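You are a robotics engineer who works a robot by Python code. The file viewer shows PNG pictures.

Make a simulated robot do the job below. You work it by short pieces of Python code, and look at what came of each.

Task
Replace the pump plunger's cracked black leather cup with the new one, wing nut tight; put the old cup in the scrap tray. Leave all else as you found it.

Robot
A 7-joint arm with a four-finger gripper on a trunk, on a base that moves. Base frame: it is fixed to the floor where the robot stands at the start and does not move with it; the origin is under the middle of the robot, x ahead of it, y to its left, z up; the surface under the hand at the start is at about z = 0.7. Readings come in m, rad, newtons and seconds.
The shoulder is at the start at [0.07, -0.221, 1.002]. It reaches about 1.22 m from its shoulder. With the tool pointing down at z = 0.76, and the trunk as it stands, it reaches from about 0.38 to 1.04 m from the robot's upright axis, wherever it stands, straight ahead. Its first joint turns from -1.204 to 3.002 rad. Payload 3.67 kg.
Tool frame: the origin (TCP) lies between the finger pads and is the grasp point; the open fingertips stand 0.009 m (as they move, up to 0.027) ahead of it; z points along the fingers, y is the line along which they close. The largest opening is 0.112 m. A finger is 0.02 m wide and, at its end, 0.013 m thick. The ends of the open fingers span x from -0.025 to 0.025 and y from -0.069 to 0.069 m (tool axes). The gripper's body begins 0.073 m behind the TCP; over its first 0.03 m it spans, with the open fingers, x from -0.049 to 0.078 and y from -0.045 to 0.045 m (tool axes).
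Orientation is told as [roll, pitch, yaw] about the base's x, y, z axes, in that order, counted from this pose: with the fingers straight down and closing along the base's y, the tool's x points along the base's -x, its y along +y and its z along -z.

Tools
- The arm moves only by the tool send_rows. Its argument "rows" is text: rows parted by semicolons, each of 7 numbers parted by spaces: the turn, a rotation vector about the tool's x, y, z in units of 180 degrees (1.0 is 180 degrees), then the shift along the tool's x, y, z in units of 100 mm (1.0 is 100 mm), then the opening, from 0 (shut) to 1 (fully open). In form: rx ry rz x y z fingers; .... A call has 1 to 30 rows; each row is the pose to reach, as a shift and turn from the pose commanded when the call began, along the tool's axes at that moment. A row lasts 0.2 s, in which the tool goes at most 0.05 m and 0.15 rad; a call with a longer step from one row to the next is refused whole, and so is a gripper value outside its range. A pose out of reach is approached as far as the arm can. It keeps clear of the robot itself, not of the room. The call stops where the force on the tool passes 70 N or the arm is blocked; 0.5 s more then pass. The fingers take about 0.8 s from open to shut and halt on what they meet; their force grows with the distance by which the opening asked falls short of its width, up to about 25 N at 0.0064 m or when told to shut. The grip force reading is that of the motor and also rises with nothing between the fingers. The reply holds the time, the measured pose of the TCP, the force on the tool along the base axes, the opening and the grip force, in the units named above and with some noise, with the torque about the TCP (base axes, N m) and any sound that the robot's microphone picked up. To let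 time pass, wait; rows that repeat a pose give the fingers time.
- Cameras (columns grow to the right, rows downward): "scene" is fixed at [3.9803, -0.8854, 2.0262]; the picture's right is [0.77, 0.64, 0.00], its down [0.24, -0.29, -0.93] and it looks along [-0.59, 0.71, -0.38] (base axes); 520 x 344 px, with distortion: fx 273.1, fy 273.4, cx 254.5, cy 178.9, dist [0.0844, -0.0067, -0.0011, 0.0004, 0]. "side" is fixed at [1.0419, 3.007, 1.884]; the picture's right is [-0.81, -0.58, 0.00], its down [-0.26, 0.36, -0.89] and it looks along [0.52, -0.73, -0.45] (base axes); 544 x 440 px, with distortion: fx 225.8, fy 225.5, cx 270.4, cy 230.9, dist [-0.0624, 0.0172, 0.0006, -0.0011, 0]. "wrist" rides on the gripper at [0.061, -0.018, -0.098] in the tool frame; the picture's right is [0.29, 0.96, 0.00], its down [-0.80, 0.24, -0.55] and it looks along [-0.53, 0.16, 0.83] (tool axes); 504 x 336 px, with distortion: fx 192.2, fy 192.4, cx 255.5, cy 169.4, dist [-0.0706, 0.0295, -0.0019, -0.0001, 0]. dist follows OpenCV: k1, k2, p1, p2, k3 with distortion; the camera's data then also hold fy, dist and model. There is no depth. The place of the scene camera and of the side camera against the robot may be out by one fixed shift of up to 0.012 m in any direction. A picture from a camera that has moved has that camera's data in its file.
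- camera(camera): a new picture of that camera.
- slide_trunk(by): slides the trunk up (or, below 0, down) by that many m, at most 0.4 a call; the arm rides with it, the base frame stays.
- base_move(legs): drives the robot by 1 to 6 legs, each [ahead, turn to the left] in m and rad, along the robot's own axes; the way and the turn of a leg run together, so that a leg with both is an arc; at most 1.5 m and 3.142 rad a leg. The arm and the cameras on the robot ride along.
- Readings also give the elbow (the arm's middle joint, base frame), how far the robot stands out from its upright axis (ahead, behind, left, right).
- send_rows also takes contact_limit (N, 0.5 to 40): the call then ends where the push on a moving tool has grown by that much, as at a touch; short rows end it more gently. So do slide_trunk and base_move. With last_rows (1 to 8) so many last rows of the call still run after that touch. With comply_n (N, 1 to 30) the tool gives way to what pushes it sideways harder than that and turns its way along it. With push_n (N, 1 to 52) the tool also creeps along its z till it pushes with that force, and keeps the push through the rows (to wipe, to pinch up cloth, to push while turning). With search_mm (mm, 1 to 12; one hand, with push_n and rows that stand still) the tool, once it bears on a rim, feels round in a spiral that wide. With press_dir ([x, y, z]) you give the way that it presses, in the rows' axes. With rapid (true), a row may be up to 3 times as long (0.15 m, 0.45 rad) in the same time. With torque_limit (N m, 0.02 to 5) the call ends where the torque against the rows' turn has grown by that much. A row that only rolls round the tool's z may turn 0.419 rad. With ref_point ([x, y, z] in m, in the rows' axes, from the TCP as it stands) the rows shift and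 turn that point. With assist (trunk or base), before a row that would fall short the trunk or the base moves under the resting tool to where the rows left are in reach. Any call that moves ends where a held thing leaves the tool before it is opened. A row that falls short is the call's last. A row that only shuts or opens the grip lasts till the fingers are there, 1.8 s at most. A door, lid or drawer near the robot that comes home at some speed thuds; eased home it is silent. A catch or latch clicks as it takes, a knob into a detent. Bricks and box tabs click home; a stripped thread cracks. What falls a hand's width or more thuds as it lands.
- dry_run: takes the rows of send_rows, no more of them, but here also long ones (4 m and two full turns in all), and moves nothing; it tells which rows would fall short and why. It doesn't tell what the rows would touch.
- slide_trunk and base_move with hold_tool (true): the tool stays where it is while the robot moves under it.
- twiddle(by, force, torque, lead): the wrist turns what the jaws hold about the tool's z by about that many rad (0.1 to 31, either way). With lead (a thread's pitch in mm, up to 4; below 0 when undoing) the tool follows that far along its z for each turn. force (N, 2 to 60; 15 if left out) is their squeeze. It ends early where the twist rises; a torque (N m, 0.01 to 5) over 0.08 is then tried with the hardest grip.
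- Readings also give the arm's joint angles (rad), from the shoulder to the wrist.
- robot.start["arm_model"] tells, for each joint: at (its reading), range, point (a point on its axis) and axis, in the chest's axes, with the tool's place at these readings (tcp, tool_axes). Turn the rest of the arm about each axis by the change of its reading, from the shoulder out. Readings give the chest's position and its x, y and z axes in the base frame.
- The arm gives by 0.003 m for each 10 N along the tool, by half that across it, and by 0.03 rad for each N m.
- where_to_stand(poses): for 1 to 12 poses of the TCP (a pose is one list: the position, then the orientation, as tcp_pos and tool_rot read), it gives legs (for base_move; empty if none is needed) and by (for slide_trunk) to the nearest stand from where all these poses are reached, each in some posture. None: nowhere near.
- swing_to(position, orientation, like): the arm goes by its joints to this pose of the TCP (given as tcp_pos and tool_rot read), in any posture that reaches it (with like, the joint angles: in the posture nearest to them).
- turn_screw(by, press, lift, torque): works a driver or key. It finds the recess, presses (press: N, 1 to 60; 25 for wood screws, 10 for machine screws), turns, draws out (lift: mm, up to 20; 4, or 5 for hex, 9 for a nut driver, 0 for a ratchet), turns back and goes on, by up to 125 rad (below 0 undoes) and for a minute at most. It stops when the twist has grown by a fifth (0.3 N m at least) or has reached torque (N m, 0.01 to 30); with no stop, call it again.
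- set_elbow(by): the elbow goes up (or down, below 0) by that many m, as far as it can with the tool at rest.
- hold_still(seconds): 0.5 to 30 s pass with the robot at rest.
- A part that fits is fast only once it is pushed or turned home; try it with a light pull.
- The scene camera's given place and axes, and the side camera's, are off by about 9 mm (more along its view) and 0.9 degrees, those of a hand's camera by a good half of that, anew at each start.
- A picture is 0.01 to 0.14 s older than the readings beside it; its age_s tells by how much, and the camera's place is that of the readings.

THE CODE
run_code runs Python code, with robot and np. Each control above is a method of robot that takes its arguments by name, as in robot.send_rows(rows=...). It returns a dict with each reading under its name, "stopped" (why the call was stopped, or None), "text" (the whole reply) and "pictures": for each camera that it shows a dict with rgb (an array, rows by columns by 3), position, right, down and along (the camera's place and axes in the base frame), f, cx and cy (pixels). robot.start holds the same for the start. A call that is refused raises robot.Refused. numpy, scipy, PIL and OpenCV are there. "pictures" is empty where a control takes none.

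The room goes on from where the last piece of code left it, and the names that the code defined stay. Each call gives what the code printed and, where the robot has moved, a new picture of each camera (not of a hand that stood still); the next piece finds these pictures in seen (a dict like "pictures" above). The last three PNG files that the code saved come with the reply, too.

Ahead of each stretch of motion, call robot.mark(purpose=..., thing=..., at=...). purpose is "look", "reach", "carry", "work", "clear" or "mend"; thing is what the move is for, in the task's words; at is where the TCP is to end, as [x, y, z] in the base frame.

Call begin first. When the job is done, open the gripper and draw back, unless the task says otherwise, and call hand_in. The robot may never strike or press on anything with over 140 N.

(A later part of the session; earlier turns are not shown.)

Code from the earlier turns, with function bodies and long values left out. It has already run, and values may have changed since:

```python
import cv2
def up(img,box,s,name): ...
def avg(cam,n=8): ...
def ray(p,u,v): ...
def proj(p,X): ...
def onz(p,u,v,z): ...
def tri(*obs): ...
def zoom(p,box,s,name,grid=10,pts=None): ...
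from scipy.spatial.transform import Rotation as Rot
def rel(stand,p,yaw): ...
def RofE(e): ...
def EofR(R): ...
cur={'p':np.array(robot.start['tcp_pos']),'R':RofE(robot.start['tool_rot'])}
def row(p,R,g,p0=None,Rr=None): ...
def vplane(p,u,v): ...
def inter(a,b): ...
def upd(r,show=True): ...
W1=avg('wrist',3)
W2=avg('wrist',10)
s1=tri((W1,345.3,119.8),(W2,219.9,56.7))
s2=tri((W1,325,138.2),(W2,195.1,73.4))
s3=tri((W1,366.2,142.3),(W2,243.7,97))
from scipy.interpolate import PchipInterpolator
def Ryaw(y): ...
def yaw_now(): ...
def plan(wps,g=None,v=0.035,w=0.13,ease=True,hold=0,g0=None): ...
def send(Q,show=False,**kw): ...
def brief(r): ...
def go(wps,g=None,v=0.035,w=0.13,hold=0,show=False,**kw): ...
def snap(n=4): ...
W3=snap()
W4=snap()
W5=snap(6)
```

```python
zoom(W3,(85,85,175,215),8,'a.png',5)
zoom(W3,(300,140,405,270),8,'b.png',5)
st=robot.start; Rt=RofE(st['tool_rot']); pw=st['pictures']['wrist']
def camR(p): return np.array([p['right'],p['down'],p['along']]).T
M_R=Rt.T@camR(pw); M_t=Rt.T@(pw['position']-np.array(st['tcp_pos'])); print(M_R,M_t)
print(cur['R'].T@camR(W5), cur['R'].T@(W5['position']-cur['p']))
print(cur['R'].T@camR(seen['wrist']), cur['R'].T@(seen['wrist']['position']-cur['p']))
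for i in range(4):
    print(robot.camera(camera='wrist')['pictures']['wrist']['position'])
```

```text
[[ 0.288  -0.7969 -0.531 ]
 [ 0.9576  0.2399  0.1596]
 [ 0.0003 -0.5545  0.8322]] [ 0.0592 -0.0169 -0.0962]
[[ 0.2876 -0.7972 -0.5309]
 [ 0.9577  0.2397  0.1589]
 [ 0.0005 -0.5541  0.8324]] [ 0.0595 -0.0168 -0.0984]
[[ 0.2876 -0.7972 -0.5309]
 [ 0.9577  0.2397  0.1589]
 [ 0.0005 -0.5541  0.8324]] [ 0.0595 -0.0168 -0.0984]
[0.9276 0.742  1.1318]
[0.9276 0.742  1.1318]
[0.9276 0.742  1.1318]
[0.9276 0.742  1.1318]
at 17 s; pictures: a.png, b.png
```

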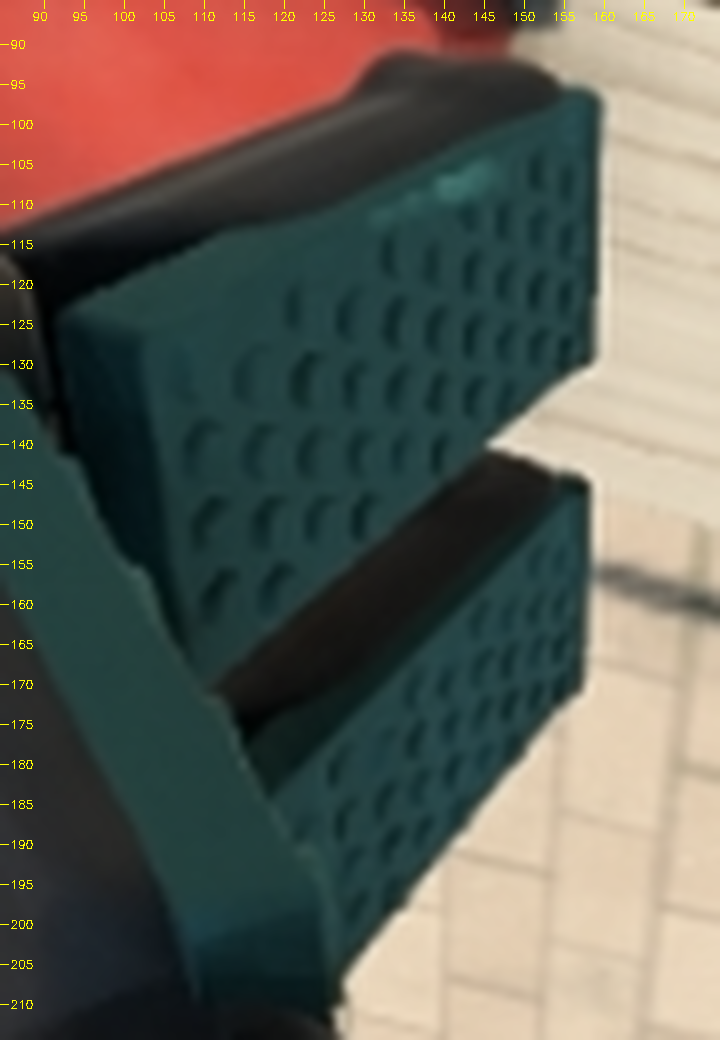

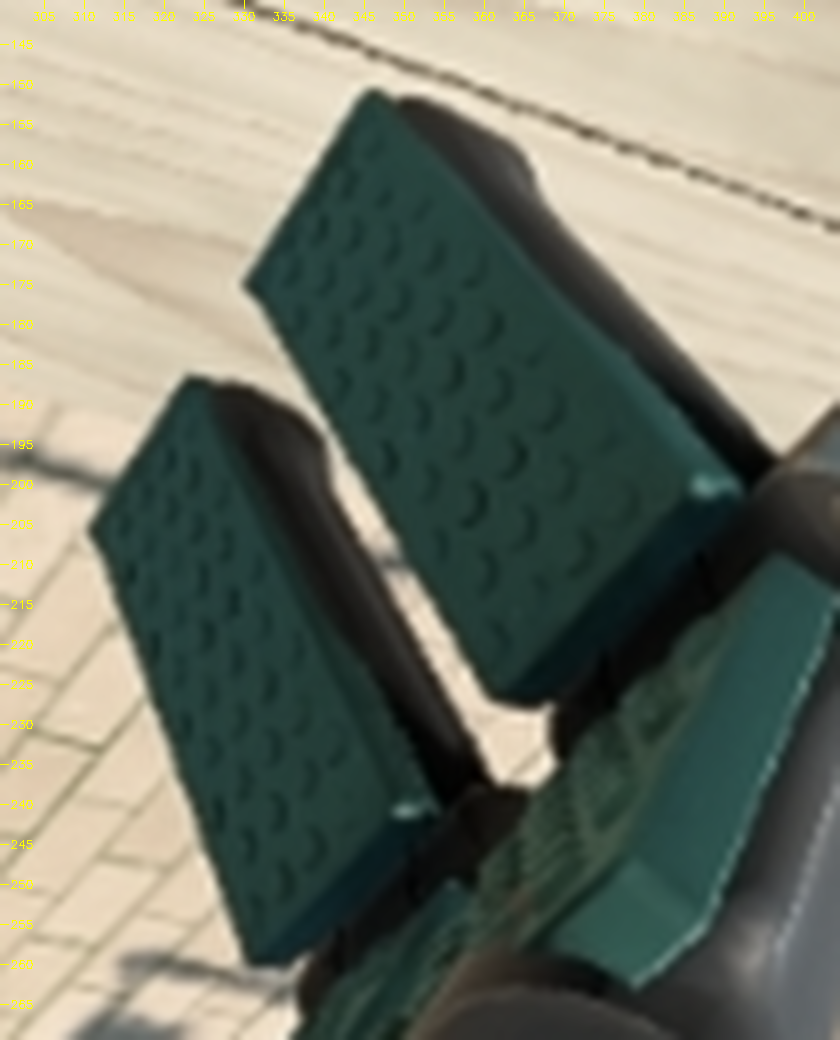

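```python
from scipy.optimize import least_squares
data=[(W1,[1.1101,0.4444,1.219],[0.002,0.001,0.797]),(W2,[0.8855,0.6857,1.2186],[0,0,1.157]),(W3,[0.9338,0.674,1.1326],[0.005,0.001,0.452]),(W4,[0.9581,0.6865,1.0744],[0.002,-0.001,-0.354]),(W5,[0.9652,0.6929,1.0334],[-0.005,-0.002,-1.184]),(pw,st['tcp_pos'],st['tool_rot'])]
ts=[];Rs=[]
for p,t,e in data:
    R=RofE(e); ts.append(R.T@(p['position']-np.array(t))); Rs.append(R.T@camR(p)); print(ts[-1],Rot.from_matrix(Rs[-1]).as_rotvec())
M_R=Rot.from_matrix(Rs).mean().as_matrix(); M_t=np.array([0.061,-0.018,-0.098]); print(np.mean(ts,0))
def toolpose(p):
    R=camR(p)@M_R.T; R=Rot.from_matrix(R).as_matrix(); return p['position']-R@M_t,R
for p,t,e in data: print(toolpose(p)[0],t)
Kw=np.array([[pw['f'],0,pw['cx']],[0,pw['fy'],pw['cy']],[0,0,1]]);Dw=np.array(pw['dist'],float)
def pj(Xc): return cv2.projectPoints(np.atleast_2d(Xc).astype(float),np.zeros(3),np.zeros(3),Kw,Dw)[0][:,0]
obs=[(W1,0,345.3,119.8),(W1,1,325,138.2),(W1,2,366.2,142.3),
(W2,0,219.9,56.7),(W2,1,195.1,73.4),(W2,2,243.7,97),(W2,3,220,111),(W2,4,209.3,98.2),
(W3,0,231.3,76),(W3,1,221.3,110.3),(W3,2,280.4,94.8),(W3,3,267.5,126),(W3,4,248.8,125.3),
(W4,0,219.4,86),(W4,2,276.7,54.8),(W4,3,292.7,96.9),(W4,4,257.6,116.3),
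(W5,2,234.5,47.3),(W5,3,284.7,63.8),(W5,4,246.2,124.5)]
fing=[((1,1,-1),159.7,97),((1,0,-1),158.7,129.5),((-1,0,-1),158.3,145.3),((-1,1,-1),157.4,170.7),
((1,1,1),345.3,150.8),((1,0,1),330,175),((-1,0,1),323,186.7),((-1,1,1),310.5,205.7)]
def unpack(x): return M_R@Rot.from_rotvec(x[:3]).as_matrix(), M_t+x[3:6]
def res(x,wf=1):
    Rm,tm=unpack(x); X=x[6:21].reshape(5,3); xo,xi,yh,zt=x[21:25]; out=[]
    for p,i,u,v in obs:
        t,R=toolpose(p); out+=list(pj(Rm.T@(R.T@(X[i]-t)-tm))[0]-[u,v])
    for (sx,o,sy),u,v in fing:
        out+=list(wf*(pj(Rm.T@(np.array([sx*(xo if o else xi),sy*yh,zt])-tm))[0]-[u,v]))
    out+=list(x[:3]/0.01*0.3)+list(x[3:6]/0.005*0.3)+[(xo-0.025)/0.002*.3,(xi-0.005)/0.002*.3,(yh-0.056)/0.001*.3,(zt-0.009)/0.002*.3]
    return np.array(out)
x0=np.r_[np.zeros(6),s1[0],s2[0],s3[0],[0.98,0.75,0.85],[0.9665,0.693,0.974],0.025,0.005,0.056,0.009]
for wf in (0,1):
    sol=least_squares(res,x0,args=(wf,),x_scale=0.001); x=sol.x
    print('rot',x[:3],'t',x[3:6]);print(x[6:21].reshape(5,3),x[21:]); print(np.round(res(x,wf),2)); print('centre',x[6:18].reshape(4,3).mean(0))
```

```text
[ 0.0592 -0.0184 -0.0972] [-0.5056 -0.3768  1.2374]
[ 0.0615 -0.0179 -0.0985] [-0.5065 -0.3758  1.2387]
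[ 0.0609 -0.0181 -0.0958] [-0.5024 -0.3739  1.2395]
[ 0.0596 -0.0176 -0.0974] [-0.5073 -0.3748  1.2397]
[ 0.0595 -0.0168 -0.0984] [-0.5038 -0.3754  1.2398]
[ 0.0592 -0.0169 -0.0962] [-0.5044 -0.3753  1.2394]
[ 0.06   -0.0176 -0.0973]
[1.1117 0.4455 1.2183] [1.1101, 0.4444, 1.219]
[0.8852 0.6854 1.2192] [0.8855, 0.6857, 1.2186]
[0.9337 0.6737 1.1303] [0.9338, 0.674, 1.1326]
[0.9597 0.6865 1.0739] [0.9581, 0.6865, 1.0744]
[0.9668 0.6919 1.0338] [0.9652, 0.6929, 1.0334]
[ 0.9029 -0.2048  1.0176] [0.9011, -0.2058, 1.0194]
rot [-0.0014  0.01   -0.0029] t [ 0.0016  0.0017 -0.0048]
[[0.9487 0.6368 0.8592]
 [1.0091 0.6619 0.8596]
 [0.911  0.725  0.86  ]
 [0.9719 0.7511 0.8585]
 [0.9605 0.6932 0.9785]] [0.025 0.005 0.056 0.009]
[ 0.05 -0.05  0.05 -0.22 -0.   -0.14  0.17 -0.34  0.36 -0.31  0.02 -0.18
  0.44 -0.24  0.52 -0.29 -0.35  0.75 -0.06  0.57 -0.25  0.82 -0.46  0.87
 -0.13  0.66 -0.   -0.48 -0.33 -0.41 -0.27 -0.35 -0.12 -0.66  0.03 -0.14
  0.03 -0.13  0.32  0.34  0.   -0.    0.   -0.    0.   -0.    0.   -0.
 -0.   -0.   -0.   -0.   -0.   -0.   -0.   -0.   -0.04  0.3  -0.09  0.1
  0.1  -0.29  0.    0.    0.    0.  ]
centre [0.9602 0.6937 0.8593]
rot [-0.0036  0.0062 -0.0023] t [ 0.0026  0.0029 -0.0006]
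[[0.9489 0.6372 0.8546]
 [1.0095 0.6622 0.8551]
 [0.9114 0.7255 0.8554]
 [0.9723 0.7514 0.8542]
 [0.9609 0.6937 0.9734]] [0.0252 0.0054 0.0573 0.0083]
[ 0.19 -0.32  0.13 -0.43  0.18 -0.37  0.14 -0.29  0.33 -0.24 -0.02 -0.18
  0.43 -0.26  0.39 -0.11 -0.38  0.85 -0.07  0.67 -0.32  0.9  -0.5   0.91
 -0.35  0.84  0.05 -0.44 -0.36 -0.32 -0.31 -0.29 -0.32 -0.53  0.05 -0.24
 -0.01 -0.21  0.14  0.02  0.17 -0.27  0.    0.14 -0.05 -0.04  0.26 -0.4
  0.11  0.22  0.18  0.17 -0.26  0.14 -0.01  0.17 -0.11  0.19 -0.07  0.16
  0.17 -0.04  0.03  0.06  0.39 -0.1 ]
centre [0.9605 0.6941 0.8548]
at 17 s; pictures: none, as the robot has not moved
```

```python
from scipy.ndimage import map_coordinates, gaussian_filter
views=[W1,W2,W3,W4,W5]
def res2(x):
    Rm,tm=unpack(x); X=x[6:21].reshape(5,3); xo,xi,yh,zt=x[21:25]; dv=x[25:].reshape(-1,6); out=[]
    for p,i,u,v in obs:
        k=[j for j,q in enumerate(views) if q is p][0]
        t,R=toolpose(p); t=t+dv[k,3:]; R=Rot.from_rotvec(dv[k,:3]).as_matrix()@R
        out+=list(pj(Rm.T@(R.T@(X[i]-t)-tm))[0]-[u,v])
    for (sx,o,sy),u,v in fing:
        out+=list(0.6*(pj(Rm.T@(np.array([sx*(xo if o else xi),sy*yh,zt])-tm))[0]-[u,v]))
    out+=list(x[:3]/0.01*0.2)+list(x[3:6]/0.005*0.2)+[(xo-0.025)/0.002*.2,(xi-0.005)/0.002*.2,(yh-0.056)/0.001*.2,(zt-0.009)/0.001*.2]
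    out+=list((dv/[.002,.002,.002,.0007,.0007,.0007]*0.2).ravel())
    out+=list((X[:4,2]-X[:4,2].mean())/0.0003*.2)+list((X[4,:2]-X[:4,:2].mean(0))/0.0005*.2)
    return np.array(out)
sol=least_squares(res2,np.r_[x,np.zeros(30)],x_scale=0.001); xb=sol.x
print(xb[:6],xb[6:21].reshape(5,3),xb[21:25],xb[25:].reshape(-1,6),np.round(res2(xb)[:56],2),sep='\n')
C_R,C_t=unpack(xb)
def fixcam(p,dv=None):
    t,R=toolpose(p)
    if dv is not None: t=t+dv[3:]; R=Rot.from_rotvec(dv[:3]).as_matrix()@R
    q=dict(p); A=R@C_R; q['position']=t+R@C_t; q['right'],q['down'],q['along']=A.T; q['tp']=t;q['tR']=R; return q
V=[fixcam(p,xb[25:].reshape(-1,6)[k]) for k,p in enumerate(views)]
def circ(c,r,z,n=72,a0=0,a1=2*np.pi):
    a=np.linspace(a0,a1,n,endpoint=False); return np.c_[c[0]+r*np.cos(a),c[1]+r*np.sin(a),np.full(n,z)]
AX=xb[18:20].copy()
def fitcirc(pts,c=None,z0=0.95,free=False):
    def f(y):
        cc=y[2:4] if free else c
        return [np.linalg.norm(onz(p,u,v,y[1])[:2]-cc)-y[0] for p,u,v in pts]
    s=least_squares(f,[0.02,z0]+(list(c) if free else []),x_scale=0.001); return s.x,np.round(s.fun*1000,2)
print('hub',fitcirc([(V[4],232,124),(V[4],260.5,125),(V[4],244,111.2),(V[3],245.8,115),(V[3],257.5,104.7),(V[3],257.5,127.8),(V[2],248.8,117),(V[2],248.8,134)],AX))
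print('foll',fitcirc([(V[4],225.5,117),(V[4],268,118),(V[4],246,97.2),(V[3],239.7,112),(V[3],257,93.7),(V[2],249,108.2),(V[2],262.7,122)],AX))
print('cup',fitcirc([(V[4],218,111),(V[4],277,112),(V[4],247,82),(V[4],251,141.4),(V[3],232.7,107),(V[3],257,81.8),(V[3],257,131.3),(V[2],249,98.5),(V[2],249,136.3),(V[2],268,118)],AX))
print('cup in',fitcirc([(V[4],221.7,111),(V[4],273.2,112),(V[4],247,87.2),(V[3],235.8,107),(V[3],257,85.8),(V[2],249,102),(V[2],266,118)],AX))
print('black',fitcirc([(V[4],248,77.3),(V[4],270,90),(V[4],228,87),(V[3],257,77.3),(V[2],250,93.3),(V[1],229.7,88),(V[0],341.8,148),(V[0],355,137.7)],AX))
print('wing top A',tri((V[4],254,101),(V[3],279.6,109.6),(V[2],265,134.3)))
print('wing top B',tri((V[4],238.5,155.5),(V[3],236.8,130.3),(V[2],231.5,122.6)))
print('wing A corners',tri((V[4],249,105),(V[3],276.2,110.3)),tri((V[4],256,106.7),(V[3],279.2,114)),tri((V[4],258.7,97.3),(V[3],283,110)))
print('table',tri((V[0],385,93),(V[1],273,44),(V[2],272.5,17)))
print('stud in tool now',V[4]['tR'].T@(xb[18:21]-V[4]['tp']))
```

```text
[ 0.0003  0.0046 -0.0007  0.0011  0.0035  0.0016]
[[0.9491 0.637  0.853 ]
 [1.01   0.6619 0.8531]
 [0.9118 0.7254 0.8531]
 [0.9726 0.751  0.853 ]
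 [0.9611 0.6936 0.9726]]
[0.0248 0.0053 0.0563 0.0089]
[[-0.0005  0.0013  0.0009 -0.0004 -0.0002  0.    ]
 [-0.0006  0.0003  0.0006 -0.0001  0.     -0.    ]
 [ 0.0008 -0.0026 -0.0004  0.0009  0.0002  0.0004]
 [-0.0006  0.      0.0001 -0.0005 -0.0003 -0.0005]
 [ 0.0006  0.0007 -0.0002  0.      0.0002  0.    ]]
[ 0.12  0.04 -0.11 -0.04  0.04 -0.06 -0.07 -0.08  0.   -0.03 -0.18  0.02
  0.26  0.    0.03  0.08 -0.13 -0.04  0.07  0.01  0.05 -0.   -0.11  0.24
  0.03 -0.03  0.14 -0.03 -0.14 -0.03 -0.04  0.08  0.01 -0.07  0.07 -0.08
 -0.1  -0.01  0.02  0.05  0.03 -0.09 -0.04  0.13 -0.07  0.02  0.14 -0.18
 -0.02 -0.    0.09  0.02 -0.15  0.03  0.05  0.1 ]
hub (array([0.0122, 0.9741]), array([-0.2 , -0.03, -0.16,  0.17,  0.16, -0.05,  0.01,  0.09]))
foll (array([0.0196, 0.9585]), array([ 0.02, -0.23, -0.08,  0.02,  0.09,  0.01,  0.17]))
cup (array([0.029 , 0.9438]), array([-0.11, -0.09,  0.47,  0.54, -0.34,  0.04, -0.24,  0.24,  0.22,
       -0.72]))
cup in (array([0.0251, 0.9456]), array([-0.03,  0.02,  0.26, -0.16,  0.13, -0.32,  0.1 ]))
black (array([0.0278, 0.8982]), array([-0.55,  0.2 ,  1.34, -0.56, -0.99, -0.2 ,  0.64,  0.12]))
wing top A (array([0.9522, 0.7154, 0.9841]), [0.0001, 0.0003, 0.0002])
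wing top B (array([0.9701, 0.6715, 0.9853]), [0.0003, 0.0001, 0.0003])
wing A corners (array([0.9508, 0.7116, 0.9884]), [0.0003, 0.0003]) (array([0.955 , 0.7142, 0.9888]), [0.0002, 0.0002]) (array([0.9538, 0.719 , 0.98  ]), [0.0, 0.0])
table (array([0.8343, 0.6289, 0.8237]), [0.0003, 0.0013, 0.0015])
stud in tool now [ 0.0035 -0.0043  0.0613]
at 17 s; pictures: none, as the robot has not moved
```

```python
print(EofR(V[4]['tR']),V[4]['tp'],EofR(toolpose(W5)[1]))
# from here on keep the commanded pose by dead reckoning (readings are noisy)
cur['p']=np.array([0.9663,0.6924,1.0338]); cur['R']=RofE((EofR(V[4]['tR'])*2+np.array([-0.005,-0.002,-1.184]))/3)
def send(Q,show=False,**kw):
    r=None
    for i in range(0,len(Q),30):
        part=Q[i:i+30]
        rows=';'.join(row(q[:3],Ryaw(q[3]),float(np.clip(q[4],0,1))) for q in part)
        r=robot.send_rows(rows=rows,**kw); cur['gc']=part[-1][4]; cur['r']=r
        if r['stopped']:
            cur['p']=np.array(r['tcp_pos']); cur['R']=RofE(r['tool_rot'])
            ya=np.array([q[3] for q in part]); y=r['tool_rot'][2]
            k=np.argmin(np.abs((ya-y+np.pi)%(2*np.pi)-np.pi)); cur['yaw']=ya[k]; break
        cur['p']=np.array(part[-1][:3]); cur['R']=Ryaw(part[-1][3]); cur['yaw']=part[-1][3]
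    if show: print(r['text'])
    else: brief(r)
    return r
def brief(r):
    print('t',r['clock'],'p',r['tcp_pos'],'d',np.round((np.array(r['tcp_pos'])-cur['p'])*1000,1),'rot',r['tool_rot'],'F',r['contact_force'],'T',r['torque'],'op',r['opening'],'gf',r['gripper_force'],'q7',r['joint angles'][6],'stop',r['stopped'], [l for l in r['text'].split('\n') if any(w in l.lower() for w in ('sound','heard','short','mean','click','thud'))])
OP=lambda w: w/0.112
YA=np.radians(112.2)-np.pi
go([(AX[0],AX[1],1.004,YA,OP(0.04))],v=0.008,hold=1,show=True)
W6=snap(6); V6=fixcam(W6)
print(V6['tp'],EofR(V6['tR']))
zoom(W6,(160,60,330,230),6,'a.png',10,pts=np.vstack([proj(V6,circ(AX,0.0122,0.974,24)),proj(V6,circ(AX,0.029,0.9445,36))]))
```

```text
[-0.0062 -0.0005 -1.185 ] [0.9668 0.6922 1.0338] [-0.0058 -0.0013 -1.1848]
clock: 18.3
tcp_pos: [0.9609, 0.6945, 1.0034]
tool_rot: [0.003, -0.005, -1.184]
contact_force: [-0.4, 0.2, -0.9]
torque: [0.0, -0.01, 0.0]
opening: 0.0396
gripper_force: 0.0
joint angles: [2.08, -0.244, -0.52, 1.178, 0.641, -1.087, 1.934]
elbow: [0.6494, 0.3822, 1.422]
joints allow a turn about the tool's z of: [1.222, -5.76]
trunk travel left (down, up): [-0.649, 0.191]
robot x, y, heading: [0.3343, -0.0564, 1.156]
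stands out: [1.005, 0.28, 0.3, 0.328]
chest position: [0.3346, -0.0569, 1.2019]
chest axes: [[0.4041, 0.9147, -0.0004], [-0.9147, 0.4041, 0.0003], [0.0005, 0.0003, 1.0]]
[0.9612 0.6934 1.0032] [ 0.0044 -0.0081 -1.1848]
at 18 s; pictures: scene, wrist, side, a.png
```

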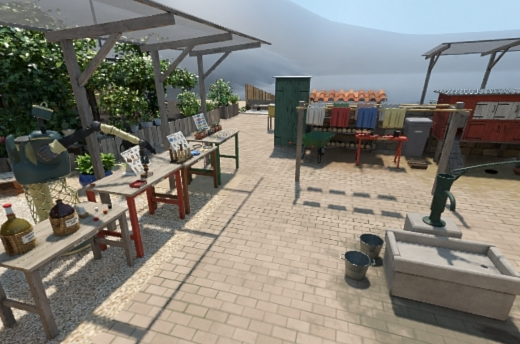

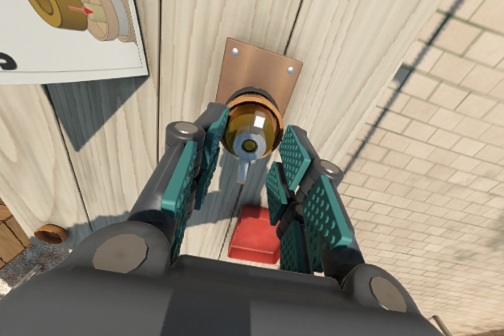

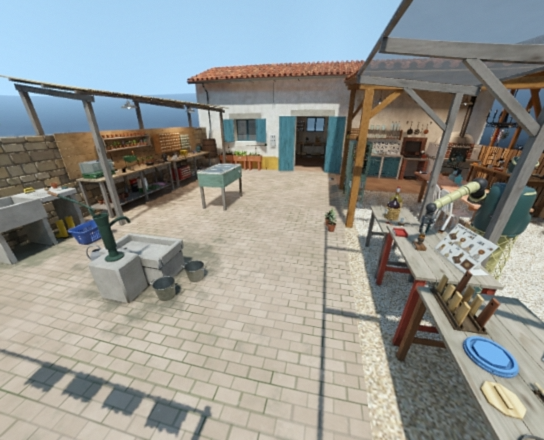

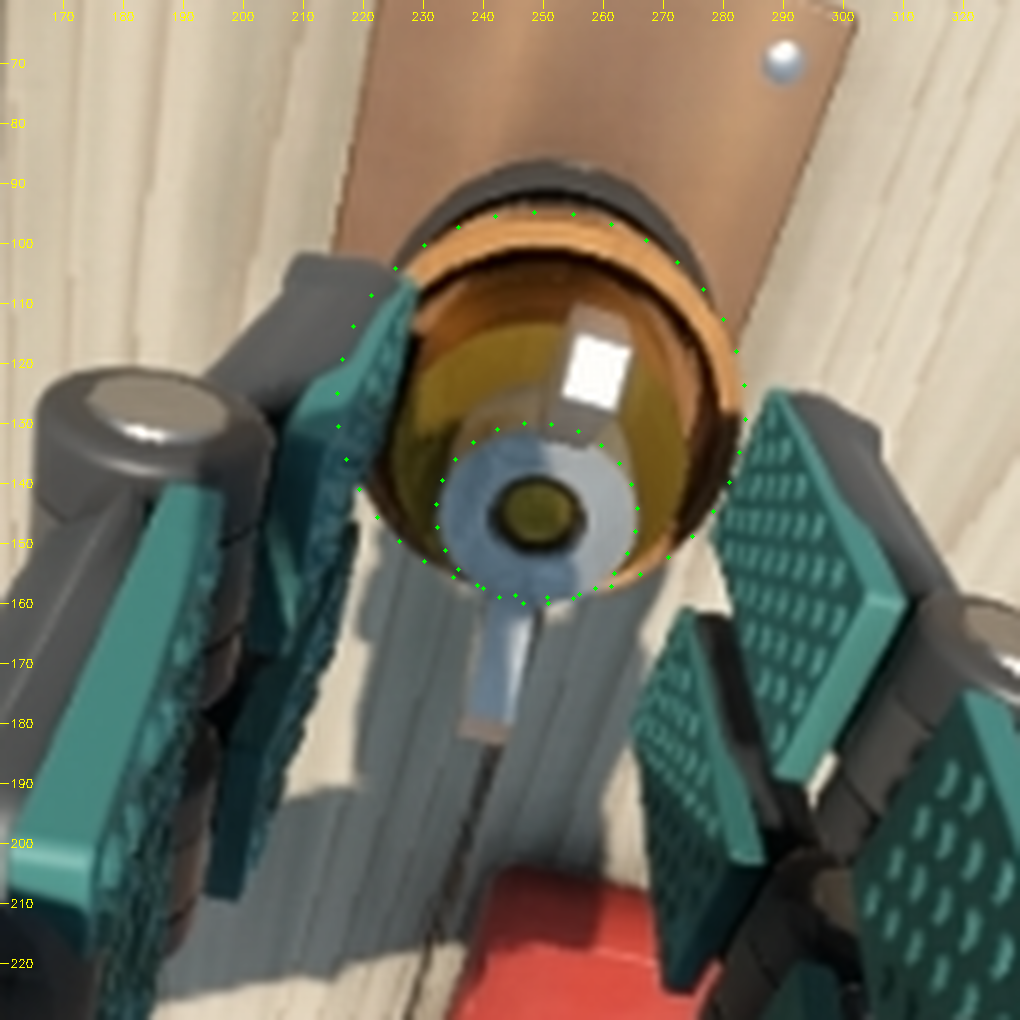

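```python
TC=dict(pw); TC['position']=C_t; TC['right'],TC['down'],TC['along']=C_R.T   # camera in the tool frame
def onplane(p,u,v,ax,val):
    o,d=ray(p,u,v); return o+d*(val-o[ax])/d[ax]
for (u,v,xx) in [(288.7,124.5,0.0248),(278,146.5,0.0053),(273.3,161,-0.0053),(264.7,179.5,-0.0248),(229,107,0.0248)]:
    print(onplane(TC,u,v,0,xx))
print('hub centre in tool',onplane(TC,249,145,2,1.0032-0.9728))
print('new cup',onz(V6,51,233,0.835))
```

```text
[0.0248 0.0205 0.0263]
[0.0053 0.0207 0.0309]
[-0.0053  0.0205  0.0269]
[-0.0248  0.0202  0.0287]
[ 0.0248 -0.0201  0.0256]
hub centre in tool [ 0.0005 -0.0002  0.0304]
new cup [0.7892 0.1835 0.835 ]
at 18 s; pictures: none, as the robot has not moved
```

```python
ZN=0.9895
go([(AX[0],AX[1],ZN,YA,OP(0.032))],v=0.006)
def grip(g,n=2,**kw): return send([list(cur['p'])+[cur['yaw'],g]]*n,**kw)
grip(0)
robot.mark(purpose='work',thing='wing nut',at=[AX[0],AX[1],ZN])
for k in range(1,4):
    send([[AX[0],AX[1],ZN,YA+0.12*k-0.06,0],[AX[0],AX[1],ZN,YA+0.12*k,0]])
W=snap(3); zoom(W,(160,60,330,230),6,'a.png',10)
```

```text
t 19.8 p [0.9618, 0.6958, 0.9906] d [0.7 2.2 1.1] rot [0.002, -0.01, -1.182] F [-0.9, -0.2, 0.8] T [0.02, 0.01, 0.0] op 0.0319 gf 0.5 q7 1.934 stop None []
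t 20.5 p [0.9601, 0.6941, 0.9892] d [-1.   0.5 -0.3] rot [0.005, -0.007, -1.184] F [-3.6, -2.3, 0.3] T [-0.02, -0.01, -0.02] op 0.0198 gf 24.4 q7 1.932 stop None ['mean force: [-2.75, -2.08, 0.42]']
t 21.4 p [0.9601, 0.6941, 0.9892] d [-1.   0.5 -0.3] rot [0.004, -0.008, -1.072] F [-5.1, -4.0, 0.8] T [-0.01, 0.01, -0.06] op 0.0198 gf 24.9 q7 1.833 stop None []
t 22.1 p [0.96, 0.694, 0.9893] d [-1.1  0.4 -0.2] rot [0.003, -0.008, -0.952] F [-2.7, 2.0, 0.2] T [-0.03, 0.02, -0.06] op 0.0198 gf 25.2 q7 1.724 stop None []
t 22.7 p [0.96, 0.6939, 0.9893] d [-1.1  0.3 -0.2] rot [0.004, -0.006, -0.827] F [-1.6, 1.3, 3.7] T [0.0, -0.01, -0.07] op 0.0198 gf 24.8 q7 1.616 stop None []
at 23 s; pictures: scene, wrist, side, a.png
```

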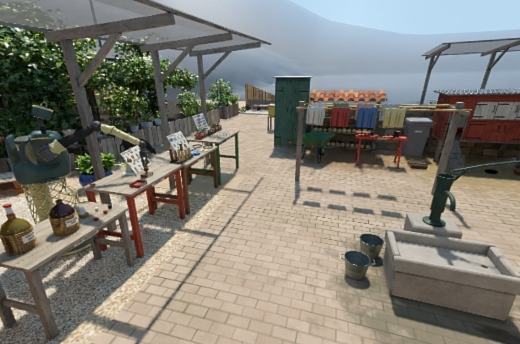

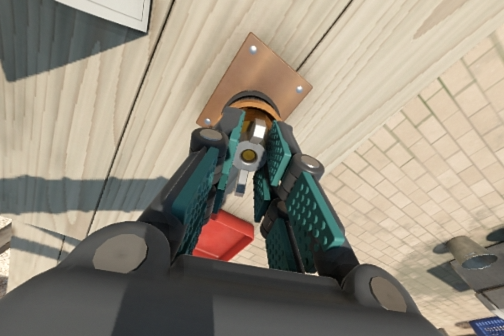

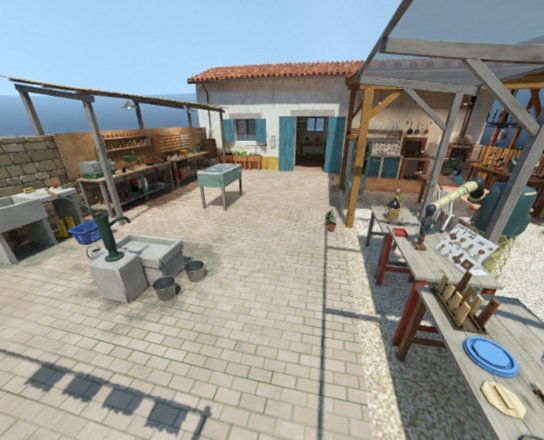

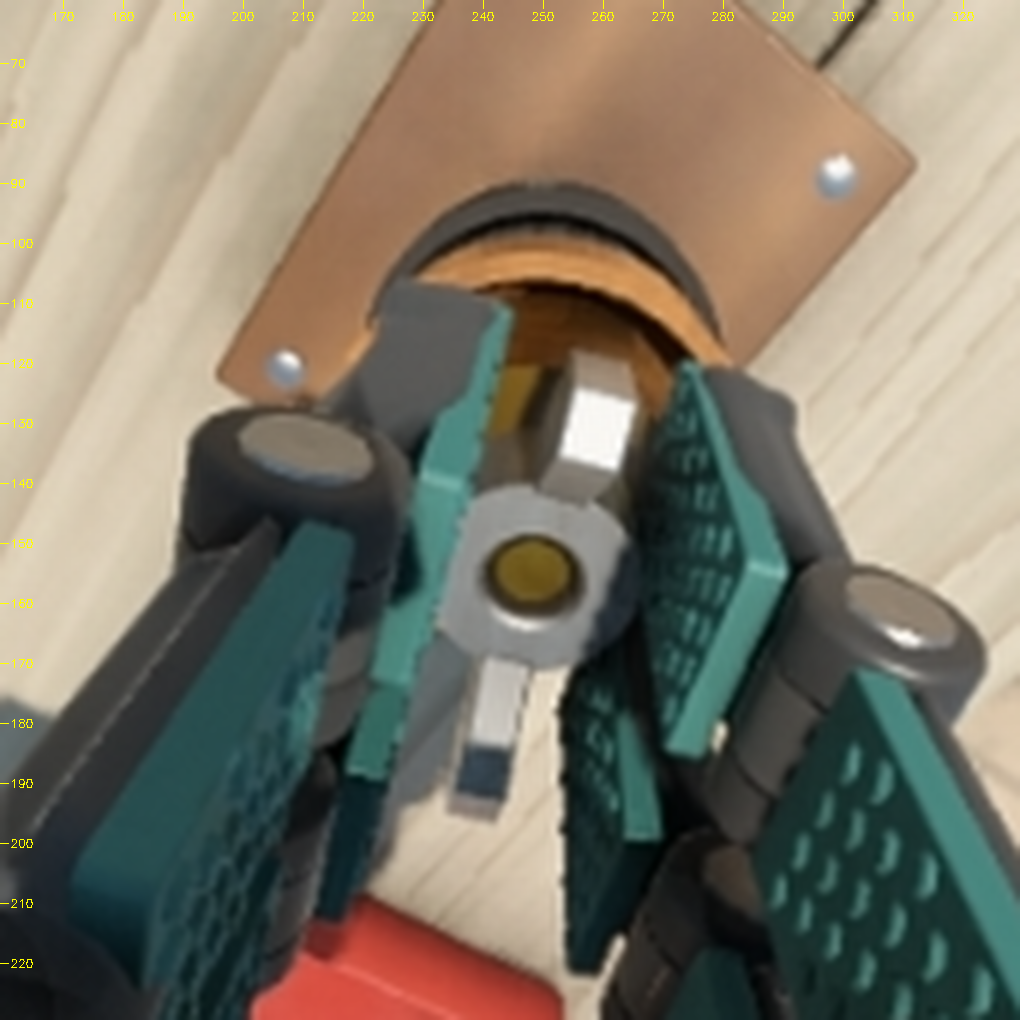

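```python
def turn(y1,z1,g=0,w=0.33,xy=None,**kw):
    y0=cur['yaw']; p0=cur['p'].copy(); xy=p0[:2] if xy is None else xy
    n=int(np.ceil(abs(y1-y0)/w))+1; wt=np.ones(n); 
    if n>2: wt[0]=wt[-1]=0.5
    t=np.cumsum(wt)/wt.sum()
    return send([[p0[0]+(xy[0]-p0[0])*s,p0[1]+(xy[1]-p0[1])*s,p0[2]+(z1-p0[2])*s,y0+(y1-y0)*s,g] for s in t],**kw)
AH=np.array([0.9605,0.6938])
try:
    turn(YA+np.pi*0.75,ZN+0.001,xy=AH)
    turn(YA+np.pi*1.5,ZN+0.002)
except robot.Refused as e: print('refused',e)
W=snap(3); zoom(W,(160,60,330,230),6,'a.png',10)
```

```text
t 24.7 p [0.9614, 0.6936, 0.9896] d [ 0.9 -0.2 -0.9] rot [-0.009, -0.003, 1.176] F [-1.1, -0.1, 3.4] T [-0.01, 0.01, -0.02] op 0.0198 gf 24.3 q7 -0.091 stop None []
t 26.8 p [0.9608, 0.6942, 0.9905] d [ 0.3  0.4 -1. ] rot [0.005, 0.008, -2.753] F [-1.7, -1.6, -1.3] T [0.03, -0.03, -0.02] op 0.0198 gf 24.9 q7 -2.1 stop None []
at 27 s; pictures: scene, wrist, side, a.png
```

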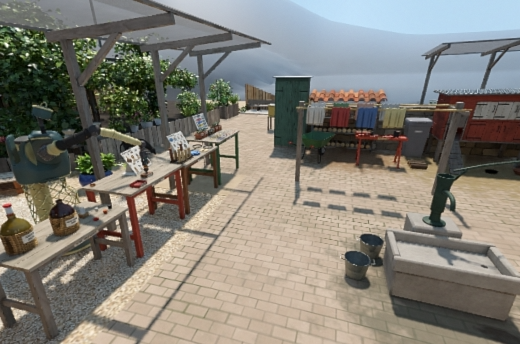

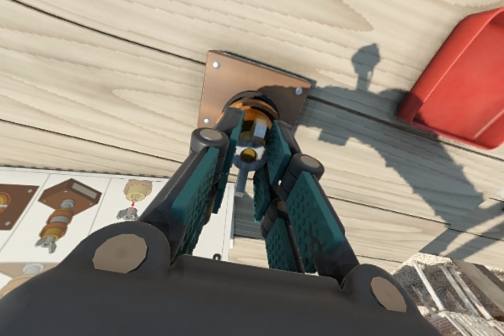

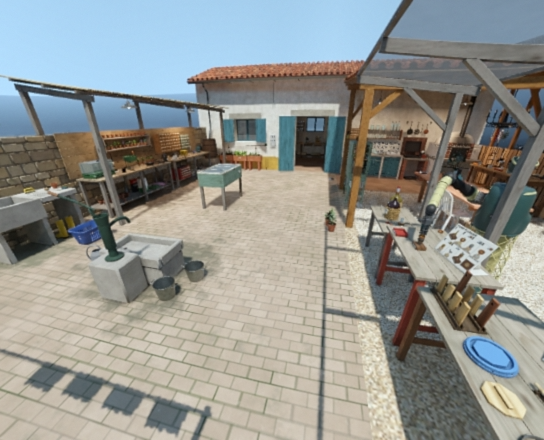

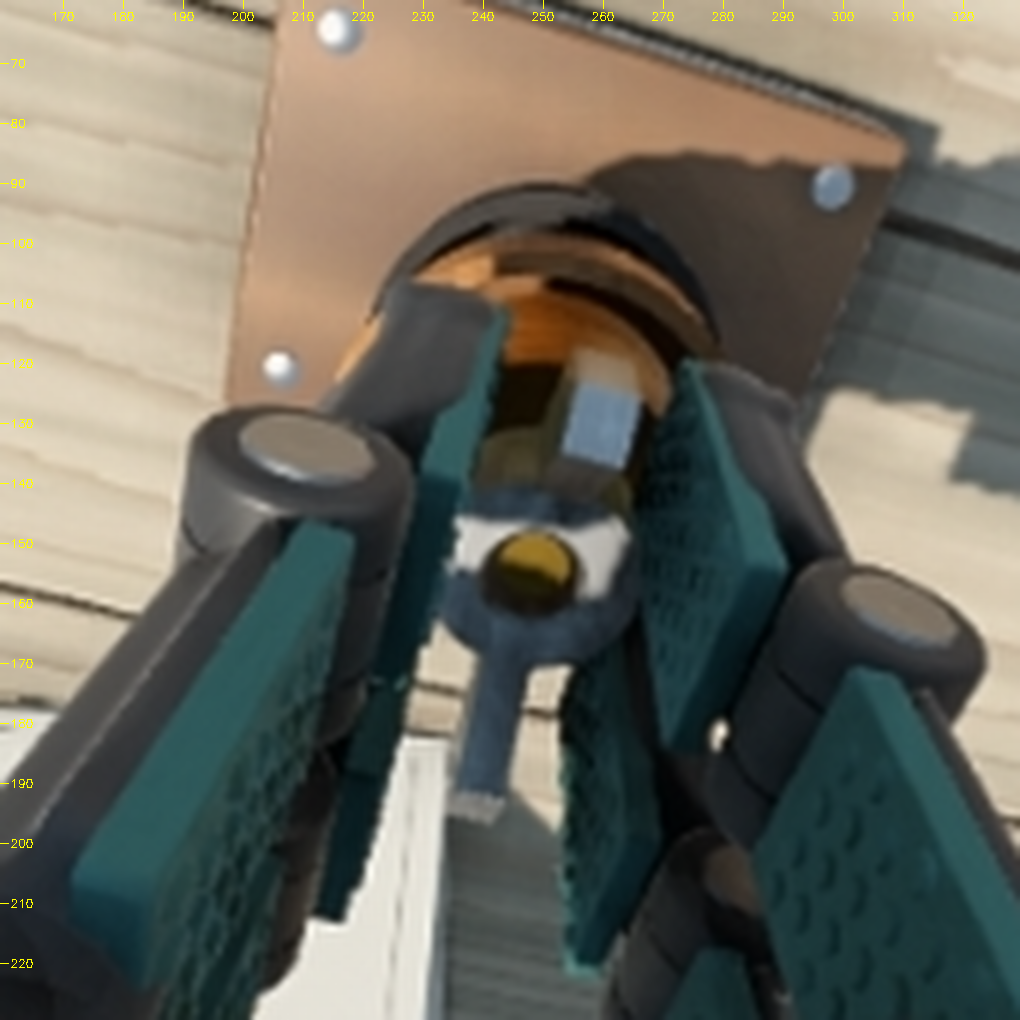

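```python
YT=YA+np.pi*1.5; YB=YT-np.pi
def stroke_rows(y0,y1,z0,z1,g,xy,w=0.39):
    n=int(np.ceil(abs(y1-y0)/w))+1; wt=np.ones(n)
    if n>2: wt[0]=wt[-1]=0.5
    t=np.cumsum(wt)/wt.sum()
    return [[xy[0],xy[1],z0+(z1-z0)*s,y0+(y1-y0)*s,g] for s in t]
def unscrew(zg,zend):
    p=cur['p']; G=OP(0.066)
    Q=[[p[0],p[1],p[2],YT,G]]+stroke_rows(YT,YB,p[2],zg,G,AH)+[[AH[0],AH[1],zg,YB,0]]*2+stroke_rows(YB,YT,zg,zend,0,AH)+[[AH[0],AH[1],zend,YT,0]]*2
    return send(Q)
turns=0.75
r=unscrew(0.991,0.993); turns+=0.5
W=snap(3); zoom(W,(160,60,330,230),6,'a.png',10); print(fixcam(W)['tp'])
```

```text
t 33.1 p [0.9612, 0.6946, 0.9924] d [ 0.7  0.8 -0.6] rot [0.006, 0.006, -2.752] F [-4.1, -5.1, -2.8] T [0.0, 0.04, -0.05] op 0.0198 gf 24.6 q7 -2.098 stop None ['mean force: [-4.42, -4.72, -3.12]']
[0.9607 0.6936 0.9904]
at 33 s; pictures: scene, wrist, side, a.png
```

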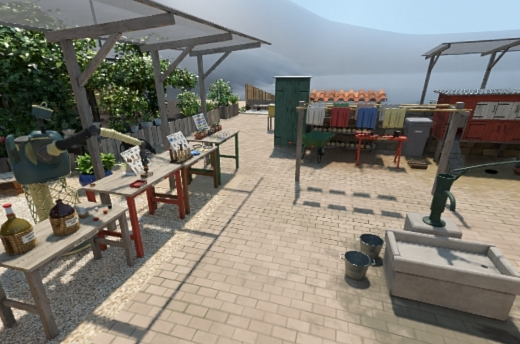

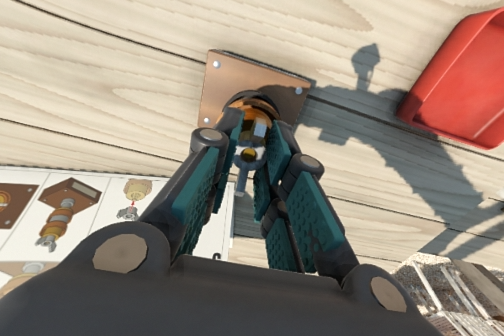

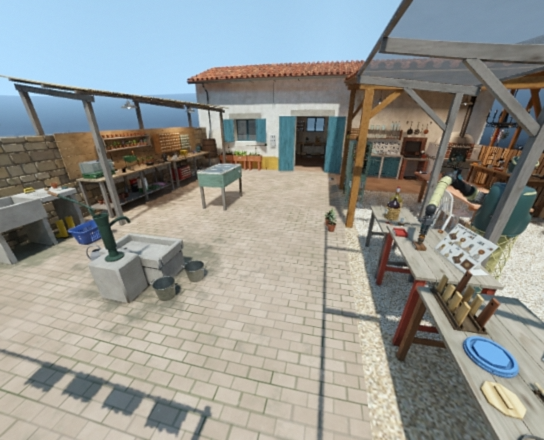

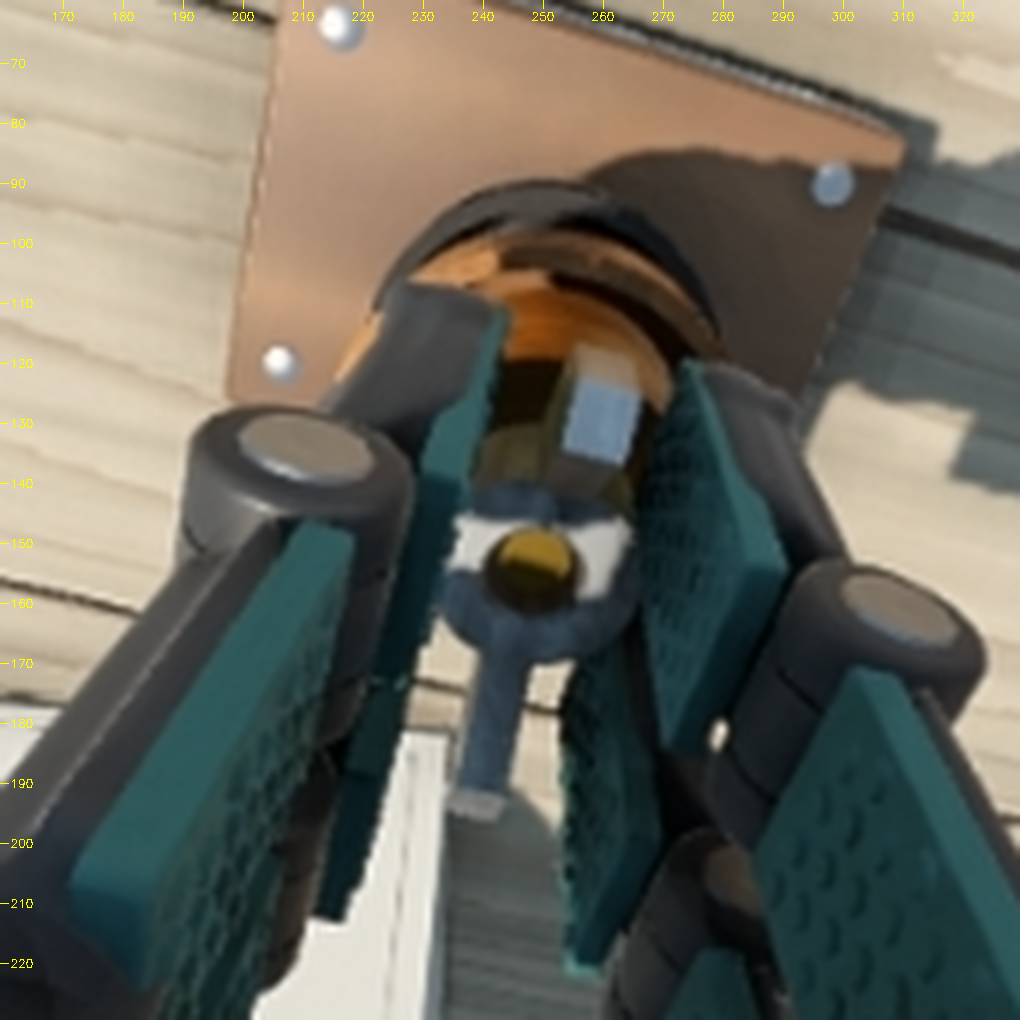

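```python
import re
def meanF(r):
    for k in r:
        if 'mean' in k: return np.array(r[k])
    return np.array(r['contact_force'])
AH=np.array([0.9603,0.6934])
for k in range(3):
    zg=ZN+0.0015*turns
    r=unscrew(zg,zg+0.00075+0.0018); turns+=0.5
    W=snap(2); print(turns,meanF(r),fixcam(W)['tp'])
    if r['stopped'] or meanF(r)[2]>-1.5: break
zoom(W,(160,60,330,230),6,'a.png',10)
```

```text
t 40.4 p [0.9614, 0.6946, 0.9926] d [ 1.1  1.2 -1.3] rot [0.006, 0.006, -2.75] F [-1.4, -2.0, -2.8] T [-0.1, -0.09, -0.02] op 0.0198 gf 24.9 q7 -2.096 stop None ['mean force: [-0.98, -2.72, -2.42]']
1.75 [-0.98 -2.72 -2.42] [0.9608 0.6936 0.9905]
t 47.6 p [0.9613, 0.6947, 0.9933] d [ 1.   1.3 -1.4] rot [0.004, 0.008, -2.754] F [1.4, -2.5, -3.6] T [-0.01, 0.0, -0.02] op 0.0198 gf 24.8 q7 -2.089 stop None ['mean force: [1.65, -1.44, -4.93]']
2.25 [ 1.65 -1.44 -4.93] [0.9622 0.6946 0.9921]
t 54.8 p [0.9617, 0.6949, 0.9931] d [ 1.4  1.5 -2.3] rot [0.006, 0.003, -2.746] F [-2.2, -2.2, -3.0] T [0.02, -0.03, -0.07] op 0.0198 gf 24.8 q7 -2.096 stop None ['mean force: [-1.73, -3.49, -4.24]']
2.75 [-1.73 -3.49 -4.24] [0.961  0.6952 0.9925]
at 55 s; pictures: scene, wrist, side, a.png
```

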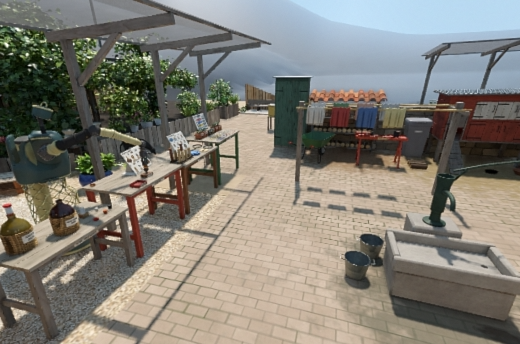

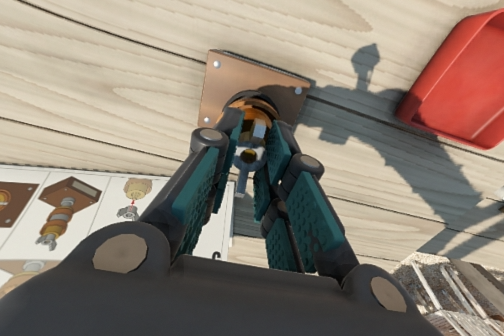

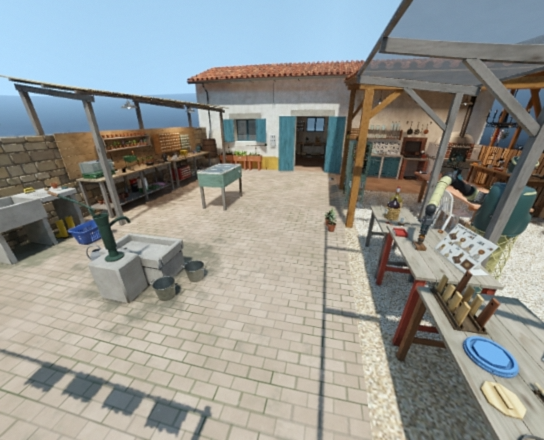

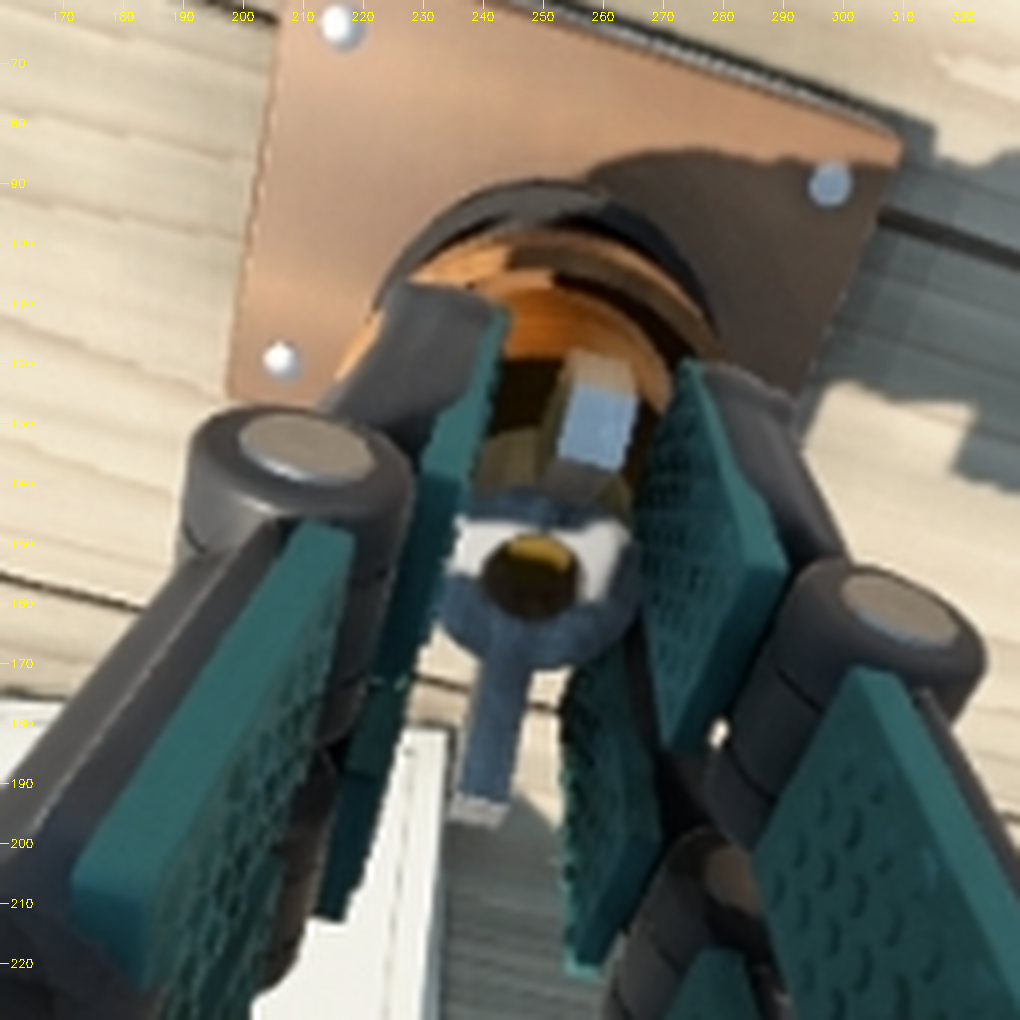

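```python
for k in range(4):
    zg=ZN+0.0015*turns
    r=unscrew(zg,zg+0.00075+0.0018); turns+=0.5
    W=snap(2); print(turns,meanF(r),fixcam(W)['tp'])
    if r['stopped'] or meanF(r)[2]>-1.5: break
zoom(W,(160,60,330,230),6,'a.png',10)
```

```text
t 61.6 p [0.9605, 0.6943, 0.9935] d [ 0.2  0.9 -2.7] rot [0.005, 0.003, -2.75] F [-2.2, -3.5, -2.8] T [0.01, 0.0, -0.02] op 0.0198 gf 24.7 q7 -2.094 stop None ['mean force: [-1.63, -3.7, -3.39]']
3.25 [-1.63 -3.7  -3.39] [0.9606 0.6959 0.9932]
t 68.8 p [0.9611, 0.694, 0.9953] d [ 0.8  0.6 -1.6] rot [0.005, 0.005, -2.752] F [-2.1, -2.0, -3.5] T [0.04, -0.02, -0.07] op 0.0198 gf 24.9 q7 -2.089 stop None ['mean force: [-2.0, -2.66, -2.58]']
3.75 [-2.   -2.66 -2.58] [0.9615 0.6932 0.9946]
t 75.6 p [0.9604, 0.6951, 0.9969] d [ 0.1  1.7 -0.8] rot [0.008, 0.003, -2.75] F [0.6, -3.3, -0.2] T [-0.04, -0.03, 0.01] op 0.0198 gf 24.4 q7 -2.093 stop None ['mean force: [0.52, -2.42, -0.19]']
4.25 [ 0.52 -2.42 -0.19] [0.9606 0.6947 0.996 ]
at 76 s; pictures: scene, wrist, side, a.png
```

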